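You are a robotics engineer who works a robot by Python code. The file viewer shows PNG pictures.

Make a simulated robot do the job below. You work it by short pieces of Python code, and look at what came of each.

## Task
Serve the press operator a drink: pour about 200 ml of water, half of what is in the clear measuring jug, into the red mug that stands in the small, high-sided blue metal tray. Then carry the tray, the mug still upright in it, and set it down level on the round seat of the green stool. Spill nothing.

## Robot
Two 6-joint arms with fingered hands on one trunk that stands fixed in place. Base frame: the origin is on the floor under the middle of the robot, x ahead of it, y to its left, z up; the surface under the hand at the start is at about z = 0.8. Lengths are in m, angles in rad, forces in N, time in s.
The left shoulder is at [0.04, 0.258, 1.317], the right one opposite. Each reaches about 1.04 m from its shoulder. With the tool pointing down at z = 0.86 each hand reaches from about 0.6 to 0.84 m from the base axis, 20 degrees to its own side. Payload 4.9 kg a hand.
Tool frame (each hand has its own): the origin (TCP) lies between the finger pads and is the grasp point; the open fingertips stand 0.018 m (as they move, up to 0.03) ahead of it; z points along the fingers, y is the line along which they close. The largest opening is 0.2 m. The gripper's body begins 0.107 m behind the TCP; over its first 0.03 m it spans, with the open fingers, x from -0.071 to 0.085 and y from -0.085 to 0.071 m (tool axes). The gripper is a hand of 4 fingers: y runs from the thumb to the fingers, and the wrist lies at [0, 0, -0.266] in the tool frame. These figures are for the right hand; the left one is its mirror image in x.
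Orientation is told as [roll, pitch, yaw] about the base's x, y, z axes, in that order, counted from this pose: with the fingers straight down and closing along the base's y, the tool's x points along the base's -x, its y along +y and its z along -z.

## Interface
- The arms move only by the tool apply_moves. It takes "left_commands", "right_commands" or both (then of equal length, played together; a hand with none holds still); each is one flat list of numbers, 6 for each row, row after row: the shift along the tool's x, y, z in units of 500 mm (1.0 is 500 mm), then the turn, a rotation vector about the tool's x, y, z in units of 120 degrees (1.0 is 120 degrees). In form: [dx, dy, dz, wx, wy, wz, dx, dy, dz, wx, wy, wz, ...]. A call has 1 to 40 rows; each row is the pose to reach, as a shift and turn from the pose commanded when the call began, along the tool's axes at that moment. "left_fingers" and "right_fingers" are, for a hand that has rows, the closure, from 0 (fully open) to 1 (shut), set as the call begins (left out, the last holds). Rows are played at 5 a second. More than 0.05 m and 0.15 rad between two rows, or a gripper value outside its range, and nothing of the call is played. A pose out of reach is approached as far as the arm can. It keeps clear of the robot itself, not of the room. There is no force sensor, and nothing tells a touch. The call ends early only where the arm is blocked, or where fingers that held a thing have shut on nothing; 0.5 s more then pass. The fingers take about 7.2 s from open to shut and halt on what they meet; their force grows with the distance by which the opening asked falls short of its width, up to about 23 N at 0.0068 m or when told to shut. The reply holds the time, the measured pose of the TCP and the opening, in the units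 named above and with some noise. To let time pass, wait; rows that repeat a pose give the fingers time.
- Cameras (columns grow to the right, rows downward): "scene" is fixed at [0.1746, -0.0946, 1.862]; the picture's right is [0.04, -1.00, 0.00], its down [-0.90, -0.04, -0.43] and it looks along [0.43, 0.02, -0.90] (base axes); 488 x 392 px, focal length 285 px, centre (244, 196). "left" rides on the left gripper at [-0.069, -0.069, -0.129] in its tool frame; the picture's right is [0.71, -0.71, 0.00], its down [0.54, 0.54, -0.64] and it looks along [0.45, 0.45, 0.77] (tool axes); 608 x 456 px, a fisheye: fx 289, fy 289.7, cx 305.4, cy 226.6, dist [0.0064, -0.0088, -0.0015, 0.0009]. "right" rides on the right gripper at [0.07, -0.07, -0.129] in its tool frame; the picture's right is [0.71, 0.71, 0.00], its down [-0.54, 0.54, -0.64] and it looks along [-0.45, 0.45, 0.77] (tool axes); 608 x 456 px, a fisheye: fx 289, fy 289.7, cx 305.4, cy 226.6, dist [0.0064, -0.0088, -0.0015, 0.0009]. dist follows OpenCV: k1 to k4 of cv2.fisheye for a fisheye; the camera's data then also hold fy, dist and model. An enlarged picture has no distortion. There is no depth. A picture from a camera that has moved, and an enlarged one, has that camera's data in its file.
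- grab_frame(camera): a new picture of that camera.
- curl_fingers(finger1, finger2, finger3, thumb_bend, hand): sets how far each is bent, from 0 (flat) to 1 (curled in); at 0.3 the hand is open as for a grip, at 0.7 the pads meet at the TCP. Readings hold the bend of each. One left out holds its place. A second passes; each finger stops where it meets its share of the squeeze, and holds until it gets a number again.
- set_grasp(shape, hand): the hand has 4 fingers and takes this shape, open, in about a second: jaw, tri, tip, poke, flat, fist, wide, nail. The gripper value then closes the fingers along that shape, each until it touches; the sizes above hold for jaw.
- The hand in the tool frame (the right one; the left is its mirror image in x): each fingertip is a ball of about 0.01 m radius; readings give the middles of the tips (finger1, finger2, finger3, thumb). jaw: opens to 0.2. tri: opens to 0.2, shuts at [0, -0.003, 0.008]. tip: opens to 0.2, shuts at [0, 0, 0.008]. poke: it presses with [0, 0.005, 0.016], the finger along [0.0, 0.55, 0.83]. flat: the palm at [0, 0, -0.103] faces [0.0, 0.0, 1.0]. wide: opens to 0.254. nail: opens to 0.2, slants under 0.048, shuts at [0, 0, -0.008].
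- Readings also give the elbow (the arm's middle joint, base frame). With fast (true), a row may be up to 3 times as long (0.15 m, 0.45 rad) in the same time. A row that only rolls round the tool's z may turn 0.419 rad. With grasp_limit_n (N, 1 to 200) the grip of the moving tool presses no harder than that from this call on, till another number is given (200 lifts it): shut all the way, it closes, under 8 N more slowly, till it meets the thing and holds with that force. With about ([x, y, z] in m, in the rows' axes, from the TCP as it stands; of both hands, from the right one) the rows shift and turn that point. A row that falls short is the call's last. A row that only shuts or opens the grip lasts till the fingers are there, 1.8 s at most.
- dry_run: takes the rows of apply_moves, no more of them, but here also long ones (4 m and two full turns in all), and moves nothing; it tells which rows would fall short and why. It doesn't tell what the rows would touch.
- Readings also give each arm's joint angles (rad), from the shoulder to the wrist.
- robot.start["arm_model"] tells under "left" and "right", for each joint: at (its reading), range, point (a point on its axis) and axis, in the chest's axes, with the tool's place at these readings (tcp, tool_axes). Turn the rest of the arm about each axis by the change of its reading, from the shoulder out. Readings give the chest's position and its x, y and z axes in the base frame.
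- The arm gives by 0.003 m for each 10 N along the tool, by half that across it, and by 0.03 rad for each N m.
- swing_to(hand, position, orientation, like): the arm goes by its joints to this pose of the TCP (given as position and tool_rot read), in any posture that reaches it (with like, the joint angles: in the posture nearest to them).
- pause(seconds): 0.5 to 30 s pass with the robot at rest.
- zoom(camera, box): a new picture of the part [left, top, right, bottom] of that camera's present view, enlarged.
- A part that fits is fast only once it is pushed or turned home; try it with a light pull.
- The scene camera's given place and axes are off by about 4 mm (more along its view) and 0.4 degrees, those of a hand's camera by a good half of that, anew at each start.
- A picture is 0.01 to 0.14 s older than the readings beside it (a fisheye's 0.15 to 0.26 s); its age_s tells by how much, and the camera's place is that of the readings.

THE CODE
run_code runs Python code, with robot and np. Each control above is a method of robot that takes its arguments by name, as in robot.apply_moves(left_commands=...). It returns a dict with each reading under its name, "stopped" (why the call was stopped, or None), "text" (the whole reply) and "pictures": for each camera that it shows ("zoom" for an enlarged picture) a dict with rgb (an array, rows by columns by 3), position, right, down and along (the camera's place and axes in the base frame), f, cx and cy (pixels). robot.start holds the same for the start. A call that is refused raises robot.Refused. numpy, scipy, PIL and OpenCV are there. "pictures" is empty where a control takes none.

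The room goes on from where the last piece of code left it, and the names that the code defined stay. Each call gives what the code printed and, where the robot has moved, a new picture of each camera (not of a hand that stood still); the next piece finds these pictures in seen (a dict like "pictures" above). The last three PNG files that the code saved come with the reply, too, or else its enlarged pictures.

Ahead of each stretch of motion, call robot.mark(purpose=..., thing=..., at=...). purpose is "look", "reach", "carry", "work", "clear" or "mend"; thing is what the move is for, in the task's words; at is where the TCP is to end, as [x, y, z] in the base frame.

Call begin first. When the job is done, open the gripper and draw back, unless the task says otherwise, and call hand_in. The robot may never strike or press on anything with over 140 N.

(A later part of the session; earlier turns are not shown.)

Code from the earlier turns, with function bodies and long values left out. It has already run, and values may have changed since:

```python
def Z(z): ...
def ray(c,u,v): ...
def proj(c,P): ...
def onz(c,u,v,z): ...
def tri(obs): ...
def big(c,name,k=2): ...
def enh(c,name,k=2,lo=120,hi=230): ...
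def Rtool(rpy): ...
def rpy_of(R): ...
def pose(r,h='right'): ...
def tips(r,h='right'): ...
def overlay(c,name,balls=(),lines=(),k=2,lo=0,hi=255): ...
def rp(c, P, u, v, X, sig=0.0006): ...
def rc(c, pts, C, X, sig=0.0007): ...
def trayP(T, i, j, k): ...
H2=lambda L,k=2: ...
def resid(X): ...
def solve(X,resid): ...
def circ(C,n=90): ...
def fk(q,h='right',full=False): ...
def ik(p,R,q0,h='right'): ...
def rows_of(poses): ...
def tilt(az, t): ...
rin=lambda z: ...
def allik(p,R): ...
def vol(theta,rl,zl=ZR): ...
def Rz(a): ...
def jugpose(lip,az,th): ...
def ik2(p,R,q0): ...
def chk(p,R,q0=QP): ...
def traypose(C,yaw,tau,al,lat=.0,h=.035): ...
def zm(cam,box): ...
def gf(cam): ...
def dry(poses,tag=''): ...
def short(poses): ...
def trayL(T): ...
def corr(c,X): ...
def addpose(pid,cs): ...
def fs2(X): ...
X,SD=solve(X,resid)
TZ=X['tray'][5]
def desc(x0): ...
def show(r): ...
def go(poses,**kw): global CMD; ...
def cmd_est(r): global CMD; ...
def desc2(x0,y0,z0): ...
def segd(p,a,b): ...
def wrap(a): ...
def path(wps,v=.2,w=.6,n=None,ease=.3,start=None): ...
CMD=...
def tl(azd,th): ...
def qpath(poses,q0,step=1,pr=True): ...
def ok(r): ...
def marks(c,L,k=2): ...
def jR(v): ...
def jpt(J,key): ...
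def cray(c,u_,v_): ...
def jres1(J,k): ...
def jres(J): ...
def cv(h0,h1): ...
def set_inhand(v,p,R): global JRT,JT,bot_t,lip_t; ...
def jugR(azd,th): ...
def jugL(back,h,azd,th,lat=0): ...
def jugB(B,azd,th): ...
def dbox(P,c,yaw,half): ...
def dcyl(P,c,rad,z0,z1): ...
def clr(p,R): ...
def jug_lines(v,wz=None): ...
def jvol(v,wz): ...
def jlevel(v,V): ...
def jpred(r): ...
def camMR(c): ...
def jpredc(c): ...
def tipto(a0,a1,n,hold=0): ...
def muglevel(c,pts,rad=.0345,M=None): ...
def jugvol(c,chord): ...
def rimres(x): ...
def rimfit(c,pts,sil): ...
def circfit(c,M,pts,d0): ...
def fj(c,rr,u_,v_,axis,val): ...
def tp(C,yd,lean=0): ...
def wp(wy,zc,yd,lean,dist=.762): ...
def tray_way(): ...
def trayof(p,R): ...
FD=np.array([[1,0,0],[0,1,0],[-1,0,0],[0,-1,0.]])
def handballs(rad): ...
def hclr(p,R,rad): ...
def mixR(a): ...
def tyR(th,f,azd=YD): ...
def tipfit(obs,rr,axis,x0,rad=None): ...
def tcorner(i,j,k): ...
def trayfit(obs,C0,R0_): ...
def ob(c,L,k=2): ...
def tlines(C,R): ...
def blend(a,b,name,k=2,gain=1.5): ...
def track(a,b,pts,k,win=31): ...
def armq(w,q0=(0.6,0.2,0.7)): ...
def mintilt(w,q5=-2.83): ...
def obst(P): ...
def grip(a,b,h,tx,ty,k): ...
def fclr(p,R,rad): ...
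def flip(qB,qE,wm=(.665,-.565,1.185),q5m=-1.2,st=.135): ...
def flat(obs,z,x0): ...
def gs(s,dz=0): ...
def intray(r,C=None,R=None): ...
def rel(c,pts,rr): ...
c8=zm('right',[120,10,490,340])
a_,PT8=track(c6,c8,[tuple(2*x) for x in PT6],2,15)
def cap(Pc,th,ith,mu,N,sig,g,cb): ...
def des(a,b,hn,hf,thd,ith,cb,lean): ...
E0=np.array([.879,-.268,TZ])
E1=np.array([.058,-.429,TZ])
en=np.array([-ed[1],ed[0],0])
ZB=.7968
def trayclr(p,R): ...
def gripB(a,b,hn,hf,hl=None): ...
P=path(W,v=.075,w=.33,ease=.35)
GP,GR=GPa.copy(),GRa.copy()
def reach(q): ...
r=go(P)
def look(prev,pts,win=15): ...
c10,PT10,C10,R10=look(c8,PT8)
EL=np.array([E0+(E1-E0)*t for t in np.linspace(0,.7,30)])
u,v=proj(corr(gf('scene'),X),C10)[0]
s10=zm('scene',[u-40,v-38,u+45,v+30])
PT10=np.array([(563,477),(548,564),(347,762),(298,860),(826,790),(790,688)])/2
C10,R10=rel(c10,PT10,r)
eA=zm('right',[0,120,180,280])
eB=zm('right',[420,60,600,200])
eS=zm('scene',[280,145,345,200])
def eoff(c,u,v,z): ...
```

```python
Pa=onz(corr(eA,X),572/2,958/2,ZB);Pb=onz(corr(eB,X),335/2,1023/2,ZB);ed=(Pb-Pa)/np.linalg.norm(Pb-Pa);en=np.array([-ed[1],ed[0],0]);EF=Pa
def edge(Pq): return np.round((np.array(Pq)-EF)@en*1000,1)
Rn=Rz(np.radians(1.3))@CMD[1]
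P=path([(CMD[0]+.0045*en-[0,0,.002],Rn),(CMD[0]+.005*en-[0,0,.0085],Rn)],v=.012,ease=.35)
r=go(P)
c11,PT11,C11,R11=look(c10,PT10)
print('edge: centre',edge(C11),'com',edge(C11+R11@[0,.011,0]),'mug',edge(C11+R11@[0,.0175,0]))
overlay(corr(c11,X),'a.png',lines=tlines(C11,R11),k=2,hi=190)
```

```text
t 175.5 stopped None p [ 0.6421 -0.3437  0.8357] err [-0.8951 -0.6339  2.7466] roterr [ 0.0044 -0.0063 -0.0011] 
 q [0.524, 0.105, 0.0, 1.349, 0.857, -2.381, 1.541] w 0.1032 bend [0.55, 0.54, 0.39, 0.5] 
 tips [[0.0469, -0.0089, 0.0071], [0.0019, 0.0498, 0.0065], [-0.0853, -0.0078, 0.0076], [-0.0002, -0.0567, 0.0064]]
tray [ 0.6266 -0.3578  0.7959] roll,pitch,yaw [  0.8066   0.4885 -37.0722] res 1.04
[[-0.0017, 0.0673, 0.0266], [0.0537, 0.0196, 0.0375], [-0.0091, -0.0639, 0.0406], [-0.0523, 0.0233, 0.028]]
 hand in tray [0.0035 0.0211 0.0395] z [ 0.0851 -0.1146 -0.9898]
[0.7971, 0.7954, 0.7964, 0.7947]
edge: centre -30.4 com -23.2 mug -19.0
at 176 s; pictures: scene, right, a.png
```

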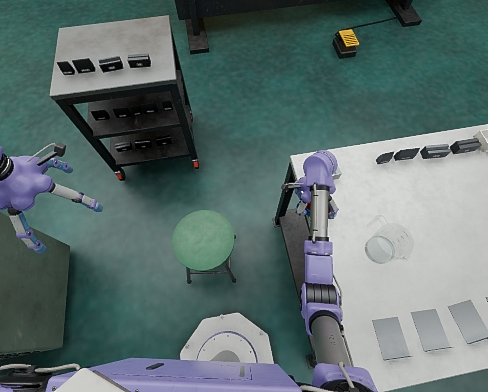

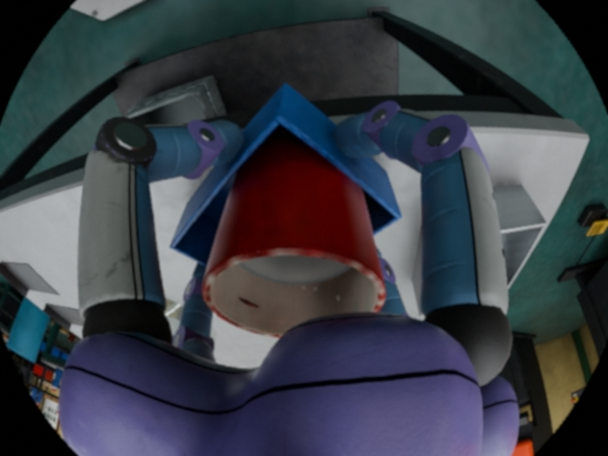

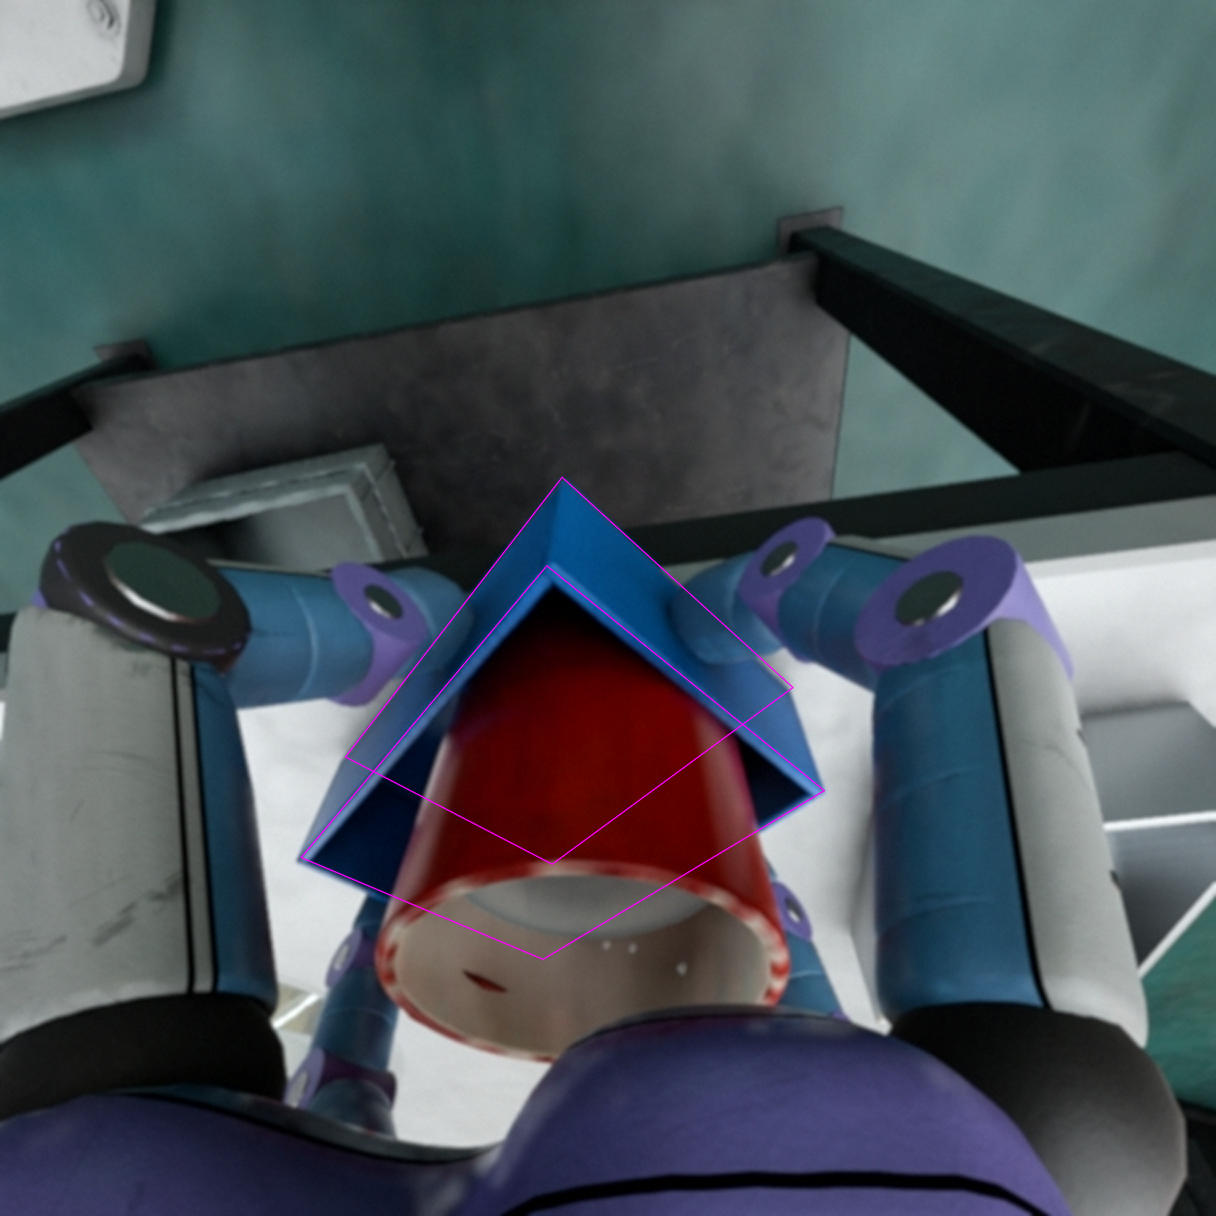

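```python
r=robot.curl_fingers(hand='right',finger1=.54,finger2=.36,finger3=.33,thumb_bend=.5);show(r)
c12,PT12,C12,R12=look(c11,PT10)
print('edge: centre',edge(C12),'com',edge(C12+R12@[0,.011,0]),'mug',edge(C12+R12@[0,.0175,0]))
overlay(corr(c12,X),'a.png',k=2,hi=190)
```

```text
t 176.8 stopped None p [ 0.6425 -0.3432  0.8349] err [-0.4951 -0.1339  1.9466] roterr [ 0.0005 -0.0017 -0.0002] 
 q [0.525, 0.101, 0.0, 1.34, 0.85, -2.377, 1.538] w 0.0629 bend [0.54, 0.37, 0.33, 0.5] 
 tips [[0.0502, -0.0009, 0.0092], [0.0009, 0.0911, 0.0075], [-0.1014, 0.0002, 0.008], [0.0, -0.0597, 0.009]]
tray [ 0.6263 -0.3584  0.7961] roll,pitch,yaw [  0.2416  -0.3238 -37.4195] res 0.6
[[0.0064, 0.0709, 0.0242], [0.0951, 0.0177, 0.0381], [-0.0011, -0.0795, 0.0416], [-0.055, 0.0239, 0.0253]]
 hand in tray [0.0038 0.022  0.0387] z [ 0.0704 -0.1102 -0.9914]
[0.7961, 0.7956, 0.7966, 0.7961]
edge: centre -30.9 com -23.8 mug -19.6
at 177 s; pictures: scene, right, a.png
```

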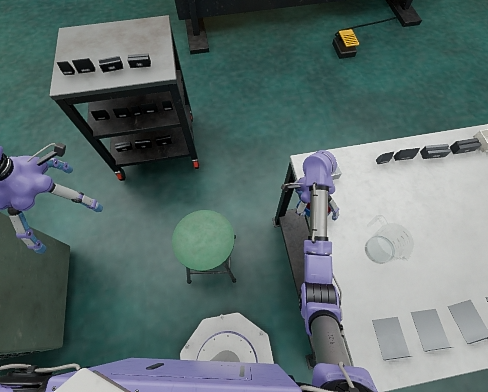

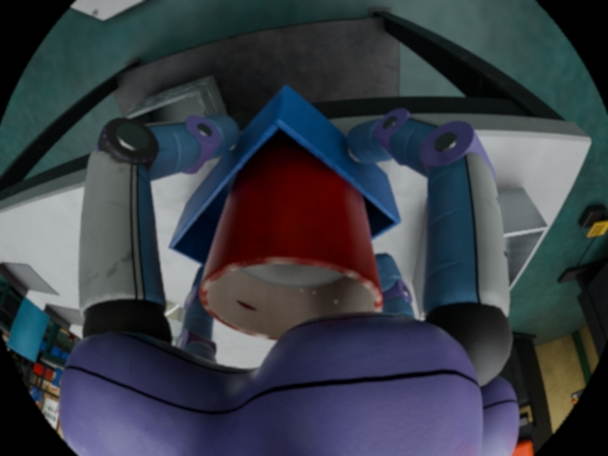

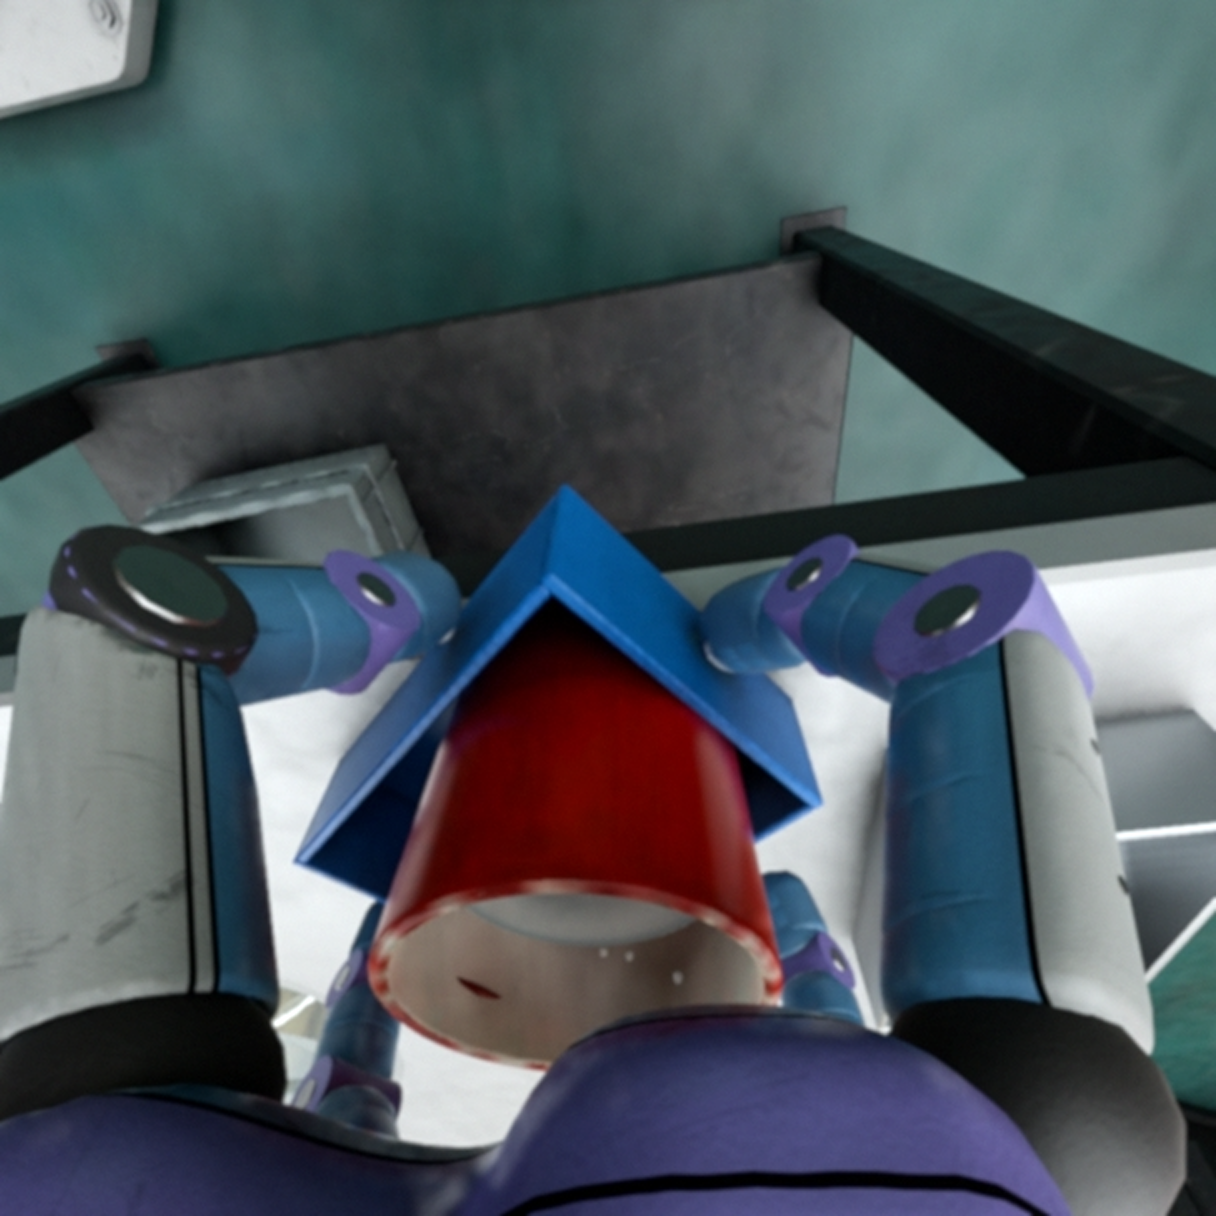

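```python
YD=-37.4;TC=np.r_[C12[:2],.7962];MUG=np.r_[(TC+Rz(np.radians(YD))@[0,.0175,0])[:2],.893,.04]
uaJ=Rz(np.radians(17.6))[:,0];ua=uaJ
GP,GR,RAD=gripB(-.007,.016,-.007,.031);print(RAD,np.degrees(np.arccos(-GR[2,2])))
Bp=tp(TC,YD)
print([ (np.round(GP+GR@(d*a+[0,0,.011]),4).tolist(),edge(Bp[0]+Bp[1]@(d*a+[0,0,.011]))) for d,a in zip(FD,RAD)])
P=path([Bp],v=.03,w=.25,ease=.4);print(len(P),short(P))
for rad in(.11,.098): print(rad,hclr(*CMD,[rad]*4),np.min([hclr(p,R,[rad]*4) for p,R in P],0))
print('grey corner',X['g1'],[k for k in X if k[0]=='g'],'f2 open',CMD[0]+CMD[1]@[0,.11,.008])
```

```text
[0.0538 0.0645 0.089  0.0478] 22.715571533860242
[([-0.0049, 0.068, -0.0064], np.float64(16.8)), ([0.0547, 0.0185, 0.0261], np.float64(-60.7)), ([-0.0104, -0.07, 0.0302], np.float64(-68.3)), ([-0.0527, 0.0142, -0.0064], np.float64(18.4))]
10 every row is in reach
0.11 [ 21.  15.  17. 248.  29. 117. 103.] [  3.  14.  17. 248.  29. 116. 103.]
0.098 [ 21.   4.  23. 259.  27. 129. 113.] [  3.   2.  23. 259.  24. 128. 113.]
grey corner [ 0.77   -0.4691  0.8376] ['g1', 'g2'] f2 open [ 0.7267 -0.4149  0.8339]
at 177 s; pictures: scene
```

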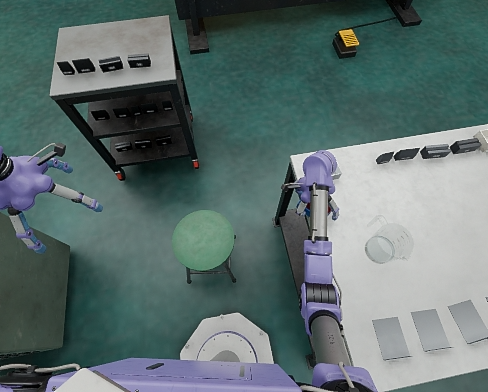

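```python
robot.mark(purpose='reach',thing='blue metal tray, under its overhanging corner',at=[float(x) for x in Bp[0]])
r=robot.set_grasp(shape='jaw',hand='right');show(r)
if np.abs(np.array(r['right_fingertips'])[:,:2]).max(1).min()>.09:
    r=go(P,right_fingers=.08)
c13=zm('right',[120,10,490,340]);print(intray(r))
overlay(corr(c13,X),'a.png',lines=tlines(TC,Rz(np.radians(YD))),k=2,hi=190)
u,v=proj(corr(gf('scene'),X),TC)[0];SB=[u-45,v-38,u+45,v+34];s13=zm('scene',SB);overlay(corr(s13,X),'b.png',lines=tlines(TC,Rz(np.radians(YD))),k=2)
```

```text
t 177.7 stopped None p [ 0.6424 -0.3432  0.8348] err [-0.5951 -0.1339  1.8466] roterr [ 0.0005 -0.0017 -0.0032] 
 q [0.525, 0.101, 0.0, 1.34, 0.85, -2.377, 1.538] w 0.1668 bend [0.41, 0.32, 0.3, 0.41] 
 tips [[0.0814, -0.0001, 0.0109], [-0.0002, 0.1047, 0.0082], [-0.1101, 0.0, 0.0085], [0.0001, -0.0922, 0.0091]]
[[ 0.0092  0.1015  0.0195]
 [ 0.1084  0.0153  0.039 ]
 [-0.0024 -0.0884  0.0414]
 [-0.0875  0.0257  0.0221]]
at 178 s; pictures: scene, right, a.png, b.png
```

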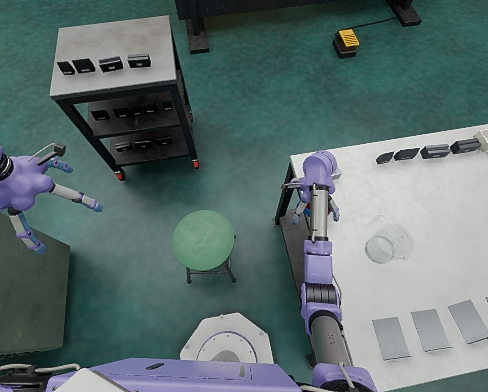

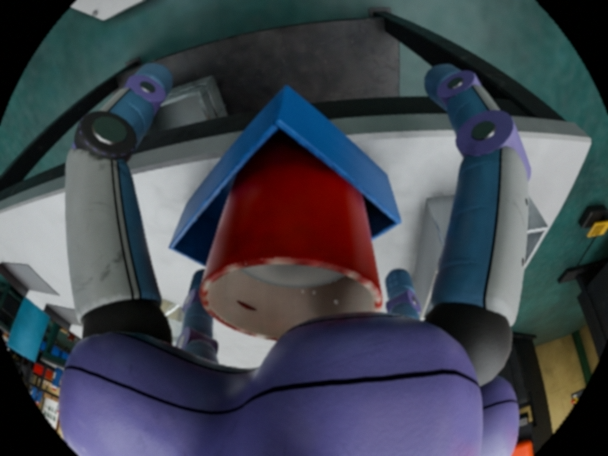

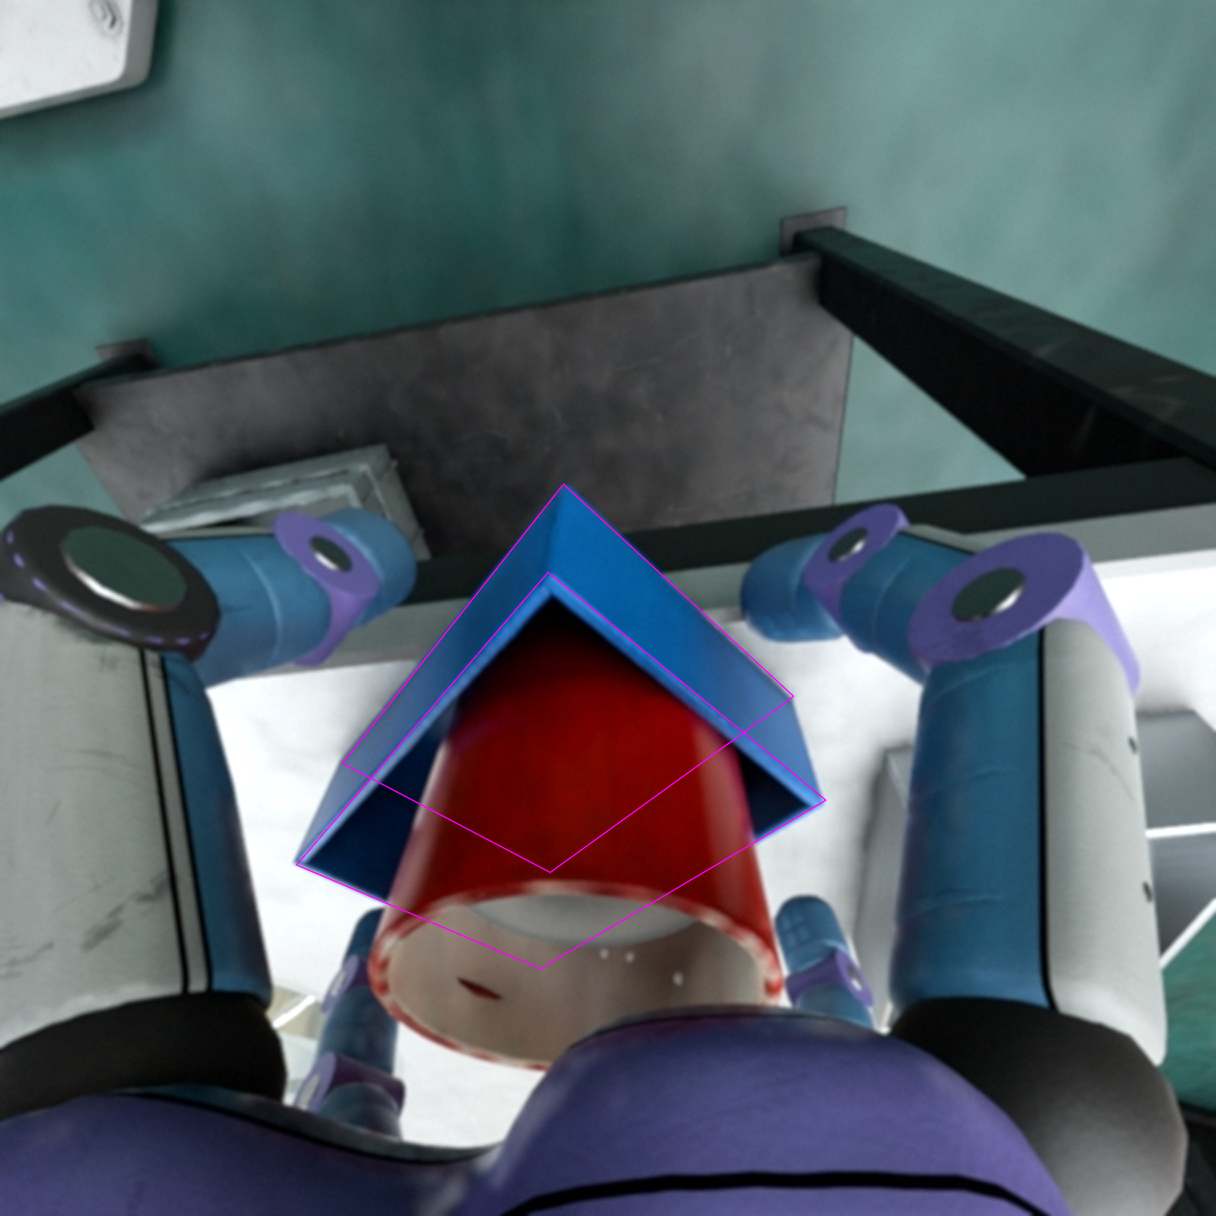

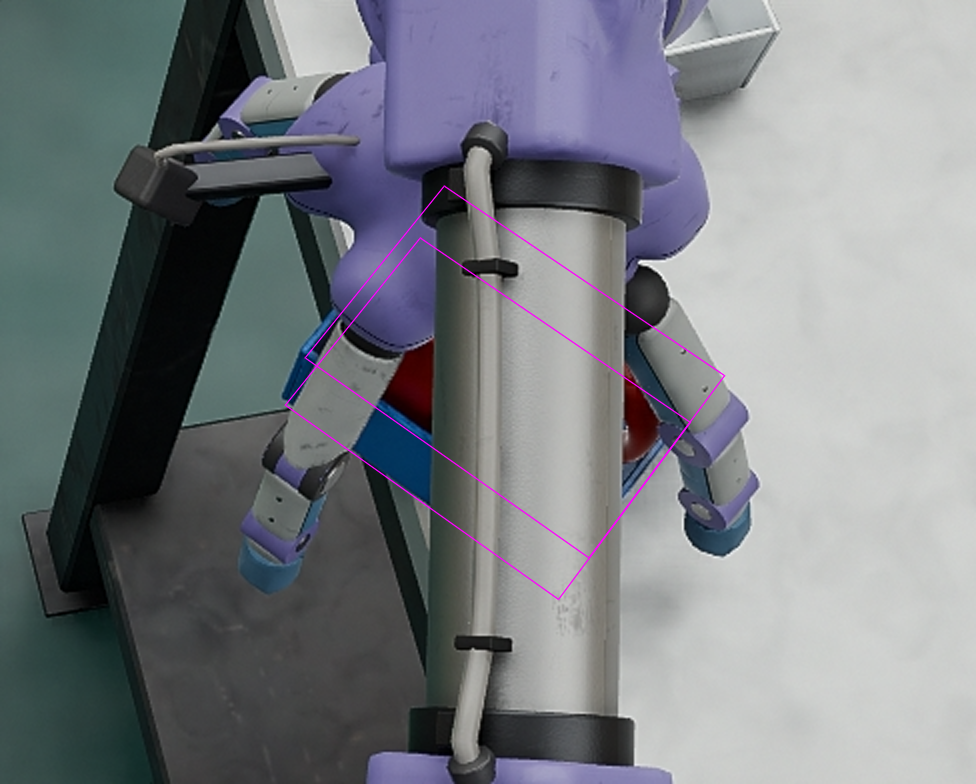

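```python
r=go(P,right_fingers=.08)
c13=zm('right',[120,10,490,340]);print(intray(r))
def at_contact(rr,C,R):
    p,Rr=pose(rr);out=[]
    for d,low in zip(FD,(1,0,0,1)):
        o=R.T@(p+Rr@[0,0,.011]-C);u=R.T@Rr@d;i=int(abs(u[1])>abs(u[0]));a=(np.sign(u[i])*([.0547,.07][i]-.002*low)-o[i])/u[i];out.append(C+R@(o+a*u));print(' radial',round(a,4),np.round(o+a*u,4),'edge',edge(out[-1]))
    return out
K=at_contact(r,TC,Rz(np.radians(YD)))
overlay(corr(c13,X),'a.png',[(k,.0105) for k in K],lines=tlines(TC,Rz(np.radians(YD))),k=2,hi=190)
s13=zm('scene',SB);overlay(corr(s13,X),'b.png',lines=tlines(TC,Rz(np.radians(YD))),k=2)
```

```text
t 180.3 stopped None p [ 0.6302 -0.3364  0.8153] err [0.5316 0.849  1.5299] roterr [ 0.0042 -0.0024 -0.0018] 
 q [0.405, -0.044, 0.0, 1.431, 0.323, -2.166, 1.332] w 0.1821 bend [0.33, 0.33, 0.33, 0.34] 
 tips [[0.1012, -0.001, 0.0082], [-0.0006, 0.1006, 0.0079], [-0.1013, -0.0005, 0.008], [-0.0003, -0.1022, 0.0081]]
[[-0.0048  0.1156 -0.0142]
 [ 0.0882  0.0208  0.041 ]
 [-0.0125 -0.0802  0.037 ]
 [-0.1057  0.0139 -0.0178]]
 radial 0.0527 [-0.005   0.068  -0.0043] edge 16.9
 radial 0.0646 [0.0547 0.0193 0.0276] edge -60.1
 radial 0.09 [-0.0107 -0.07    0.0316] edge -68.1
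 radial 0.0477 [-0.0527  0.0154 -0.0048] edge 19.2
at 180 s; pictures: scene, right, a.png, b.png
```

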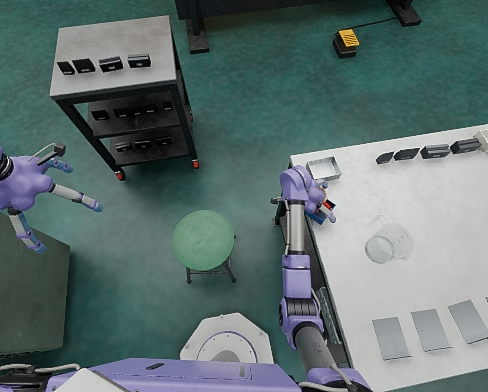

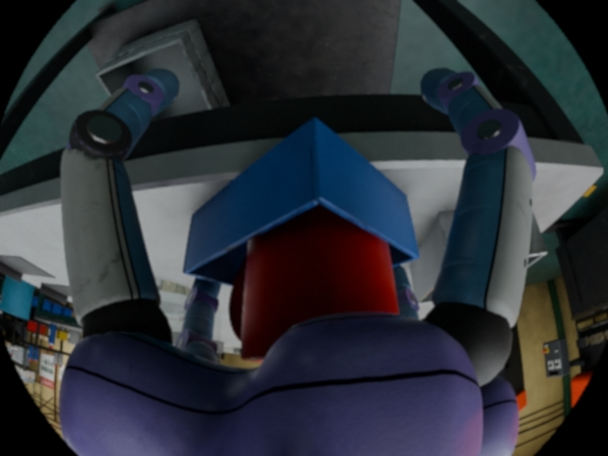

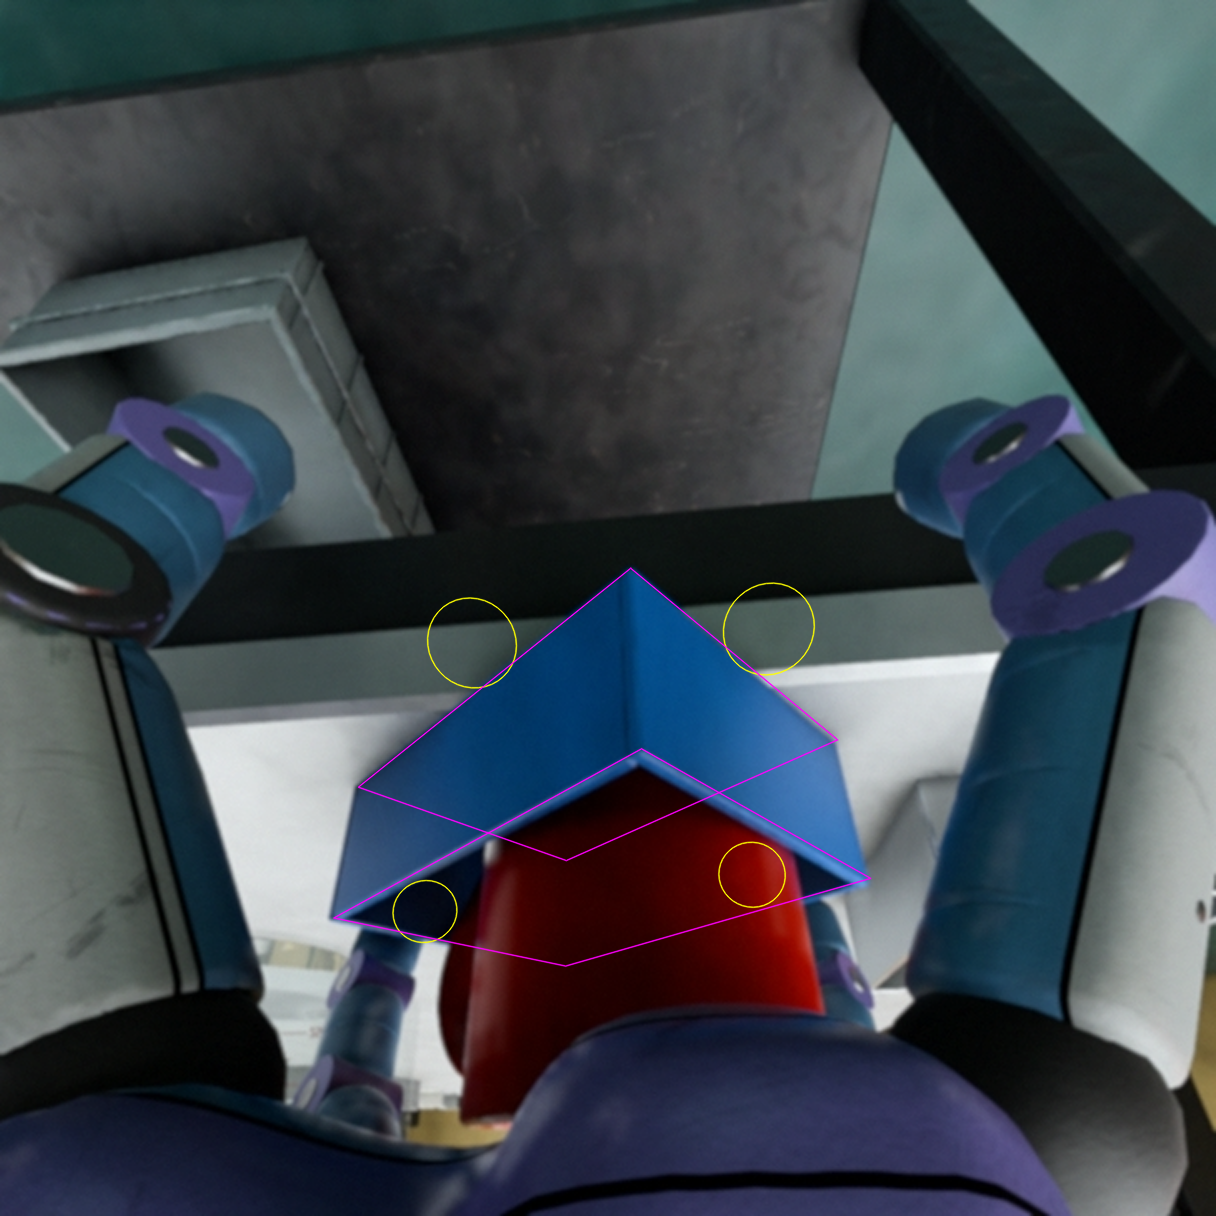

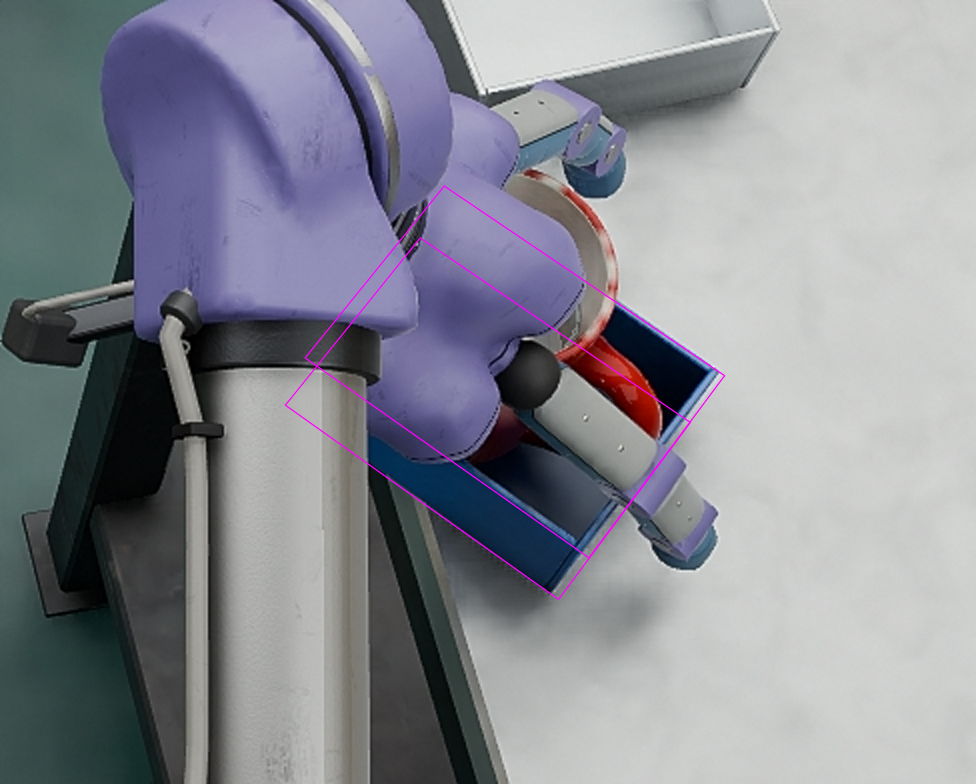

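```python
PT13=np.array([(631,567),(635,752),(355,786),(329,919),(872,884),(834,743)])/2
C13,R13=rel(c13,PT13,r);at_contact(r,C13,R13)
pB=CMD[0]-[0,0,.0025];RB=CMD[1].copy()
r=go([(pB+[0,0,dz],RB) for dz in(.0017,.0007,0)]+[(pB,RB)]*19,right_fingers=1.0);rB4=r
c14,PT14,C14,R14=look(c13,PT13)
print('edge: com',edge(C14+R14@[0,.011,0]),edge(tips(r)))
overlay(corr(c14,X),'a.png',k=2,hi=190);s14=zm('scene',SB);overlay(corr(s14,X),'b.png',k=2)
c15=zm('right',[205,90,410,200]);overlay(corr(c15,X),'c.png',k=2,hi=150)
```

```text
tray [ 0.6255 -0.3576  0.7972] roll,pitch,yaw [  0.28    -0.3252 -37.5788] res 0.8
[[-0.0042, 0.1154, -0.0157], [0.0895, 0.0211, 0.0394], [-0.011, -0.0802, 0.0365], [-0.1048, 0.0133, -0.0183]]
 hand in tray [-0.0091  0.0197  0.0181] z [ 0.2837 -0.2556 -0.9242]
 radial 0.0529 [-0.0041  0.068  -0.0057] edge 17.0
 radial 0.0634 [0.0547 0.0194 0.0258] edge -59.3
 radial 0.09 [-0.0092 -0.07    0.031 ] edge -68.0
 radial 0.0487 [-0.0527  0.015  -0.0059] edge 19.9
t 189.7 stopped None p [ 0.6289 -0.3351  0.8121] err [-0.7684  2.149   0.8299] roterr [-0.0065  0.0052  0.0024] 
 q [0.408, -0.052, 0.0, 1.417, 0.302, -2.162, 1.326] w 0.0956 bend [0.61, 0.54, 0.46, 0.51] 
 tips [[0.0356, -0.0059, 0.0028], [0.001, 0.0495, 0.0047], [-0.0709, -0.0028, 0.0078], [-0.0002, -0.053, 0.004]]
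tray [ 0.6148 -0.2646  0.8324] roll,pitch,yaw [21.0314  9.4264 -6.0649] res 35.35
[[0.0409, -0.0457, -0.012], [0.065, -0.0862, 0.0332], [-0.0159, -0.1233, 0.0342], [-0.0159, -0.0581, -0.0231]]
 hand in tray [ 0.0245 -0.07    0.0093] z [ 0.26   -0.6694 -0.6959]
[0.8609, 0.8185, 0.8463, 0.8038]
edge: com 72.7 [ 15.5 -44.7 -52.1  26.8]
at 191 s; pictures: scene, right, a.png, b.png, c.png
```

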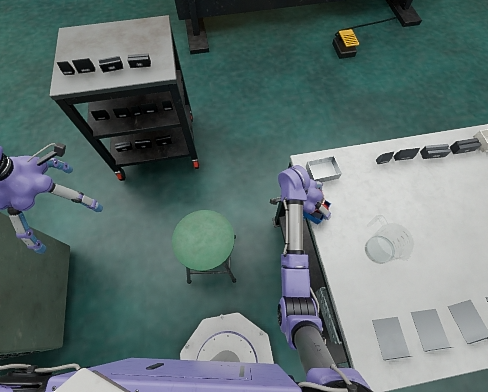

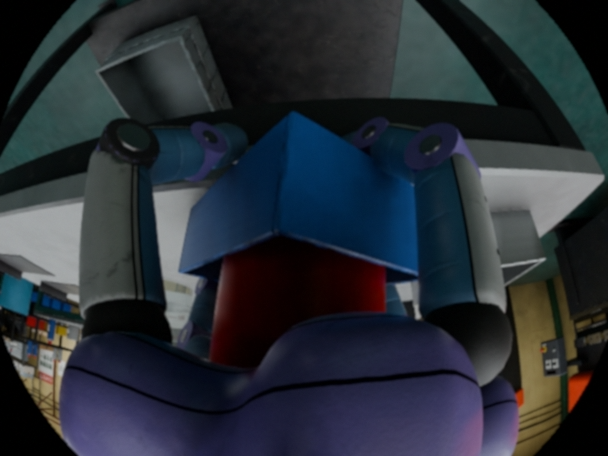

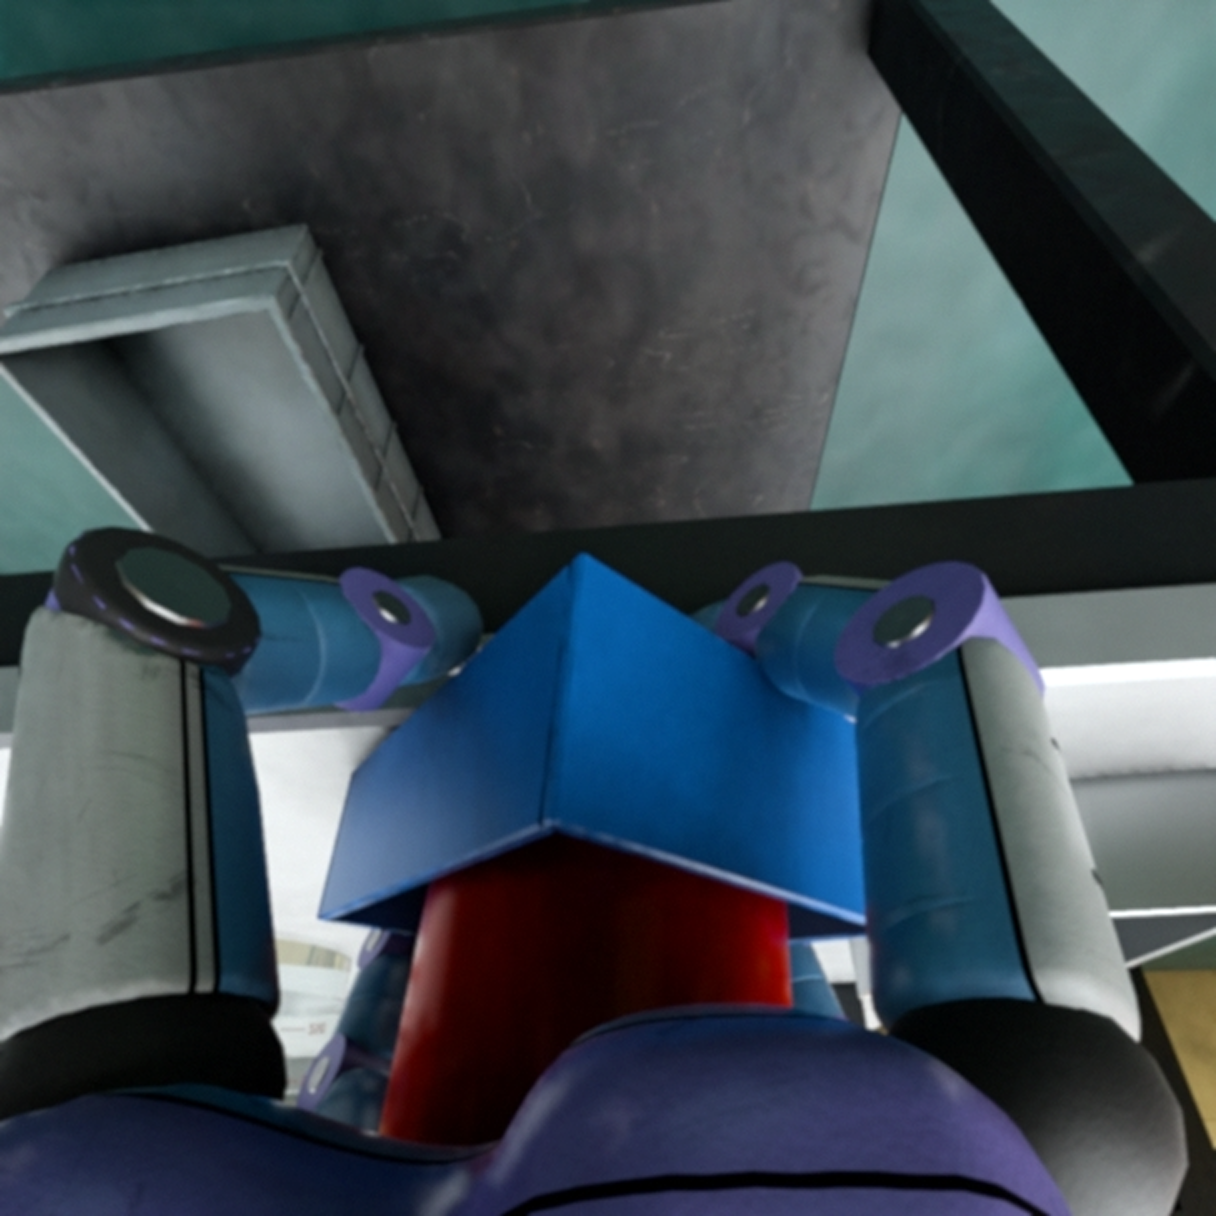

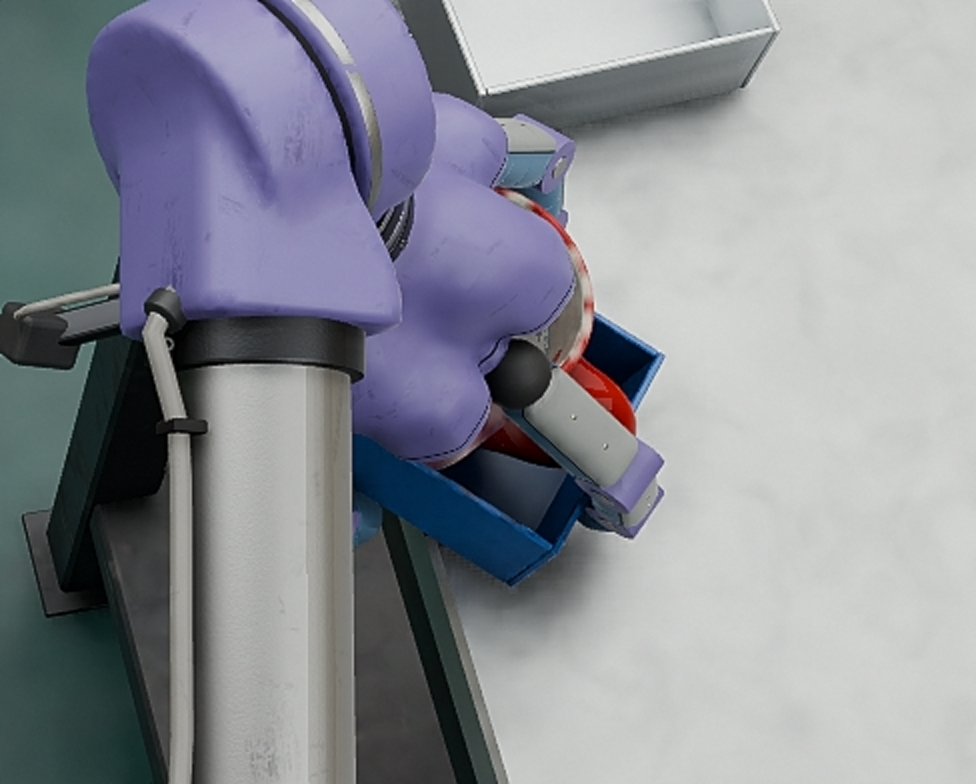

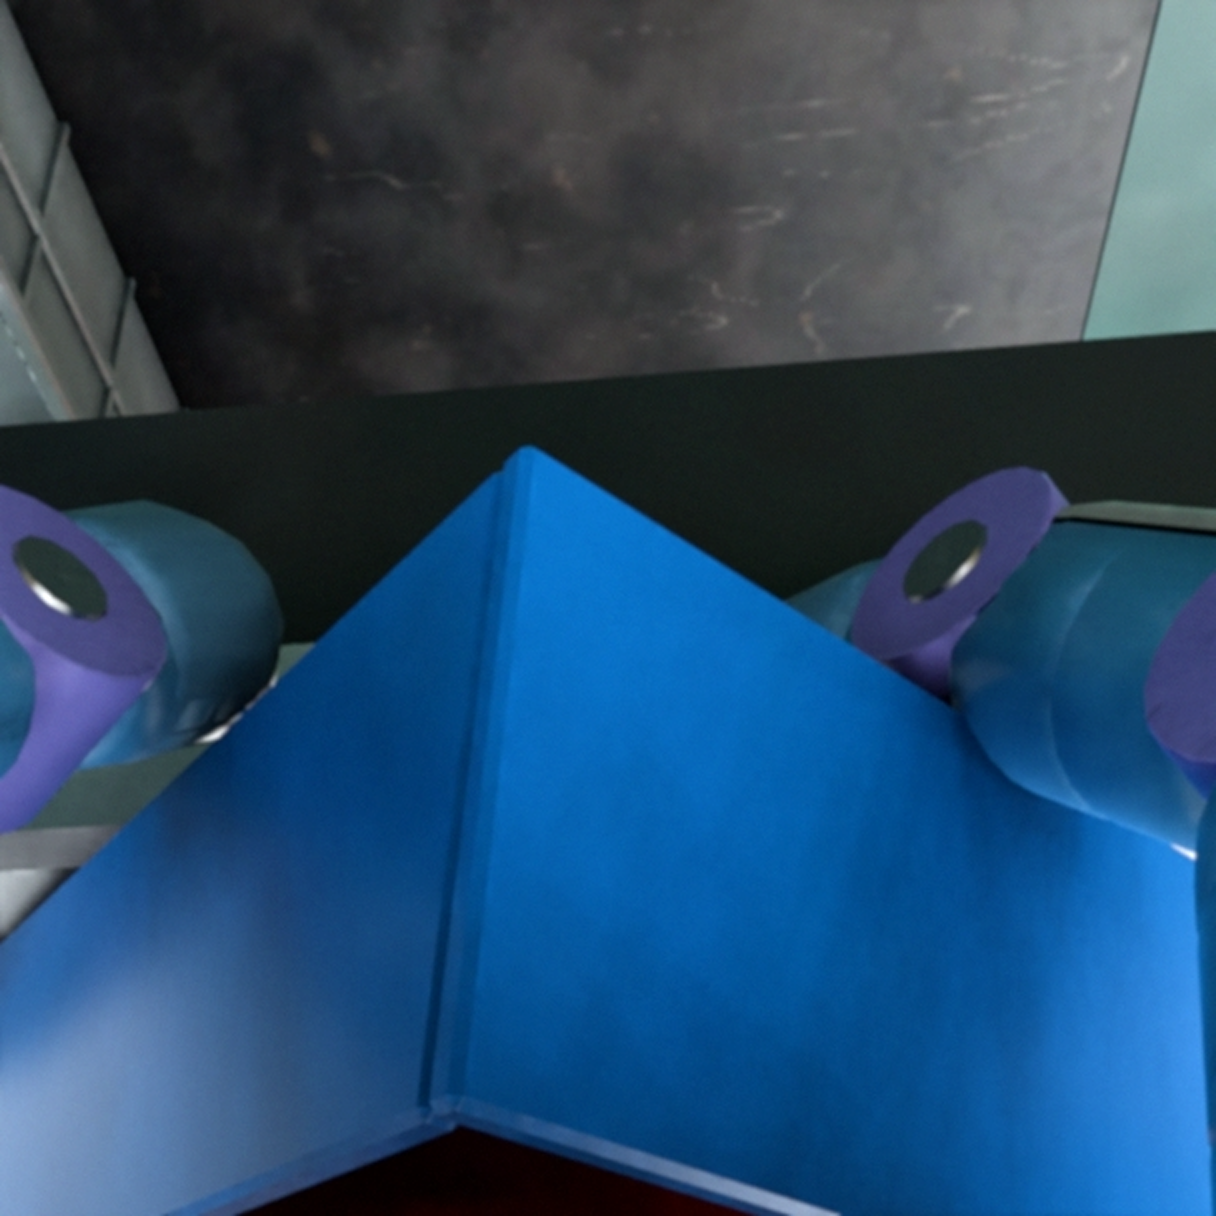

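```python
IJ4=[(-1,1,0),(-1,1,1),(-1,-1,0),(-1,-1,1)];P4=[(583,552),(553,820),(352,773),(317,918)]
o14=[(c14,u/2,v/2,k) for (u,v),k in zip(P4,IJ4)]+[(c14,905/2,933/2,(1,1,1))]
os14=ob(s14,[(511,586,(-1,-1,0)),(556,548,(-1,-1,1)),(665,355,(1,-1,1))])
def rep(C,R,rr):
    print(intray(rr,C,R).tolist());p,Rr=pose(rr);z=R.T@Rr[:,2];print(' hand in tray',R.T@(p-C),'z',z,'tilt',round(np.degrees(np.arccos(-z[2])),1),'az',round(np.degrees(np.arctan2(z[1],z[0])),1))
    print(' corners',[round(float((C+R@tcorner(i,j,0))[2]),4) for i,j in((-1,1),(-1,-1),(1,1),(1,-1))],'com edge',edge(C+R@[0,.011,.038]))
for o in(o14[:4],o14,o14+os14):
    C14,R14=trayfit(o,TC,Rz(np.radians(YD)));rep(C14,R14,r)
overlay(corr(c14,X),'a.png',[(k,.01) for k in tips(r)],lines=tlines(C14,R14),k=2,hi=190)
overlay(corr(c15,X),'c.png',[(k,.01) for k in tips(r)],k=2,hi=150)
u,v=proj(corr(gf('scene'),X),C14+R14@[.01,-.02,.04])[0];s15=zm('scene',[u-24,v-20,u+24,v+19]);overlay(corr(s15,X),'b.png',[(k,.01) for k in tips(r)],lines=tlines(C14,R14),k=2,hi=230)
```

```text
tray [ 0.6245 -0.3336  0.8073] roll,pitch,yaw [  8.4998   0.0014 -29.9585] res 0.04
[[0.0054, 0.0327, -0.0139], [0.0531, -0.0014, 0.0149], [-0.0075, -0.0656, 0.0255], [-0.045, 0.0017, -0.0146]]
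 hand in tray [0.0046 0.0016 0.0046] z [ 0.2533 -0.4308 -0.8662] tilt 30.0 az -59.6
 corners [0.8162, 0.7984, 0.8162, 0.7984] com edge -2.4
tray [ 0.6242 -0.3351  0.8068] roll,pitch,yaw [  8.3682  -0.2254 -30.2635] res 0.39
[[0.0046, 0.0342, -0.0135], [0.0527, 0.0003, 0.0149], [-0.0076, -0.0642, 0.0257], [-0.0456, 0.003, -0.014]]
 hand in tray [0.0041 0.0031 0.0049] z [ 0.2512 -0.4277 -0.8683] tilt 29.7 az -59.6
 corners [0.8153, 0.7979, 0.8157, 0.7982] com edge -3.7
tray [ 0.6251 -0.3324  0.808 ] roll,pitch,yaw [  8.5682   0.1433 -29.651 ] res 2.66
[[0.0057, 0.0312, -0.0144], [0.0532, -0.003, 0.0145], [-0.0078, -0.0669, 0.025], [-0.0448, 0.0005, -0.0152]]
 hand in tray [0.0047 0.0002 0.0041] z [ 0.2539 -0.4331 -0.8648] tilt 30.1 az -59.6
 corners [0.8171, 0.7992, 0.8168, 0.799] com edge -1.5
at 193 s; pictures: a.png, c.png, b.png
```

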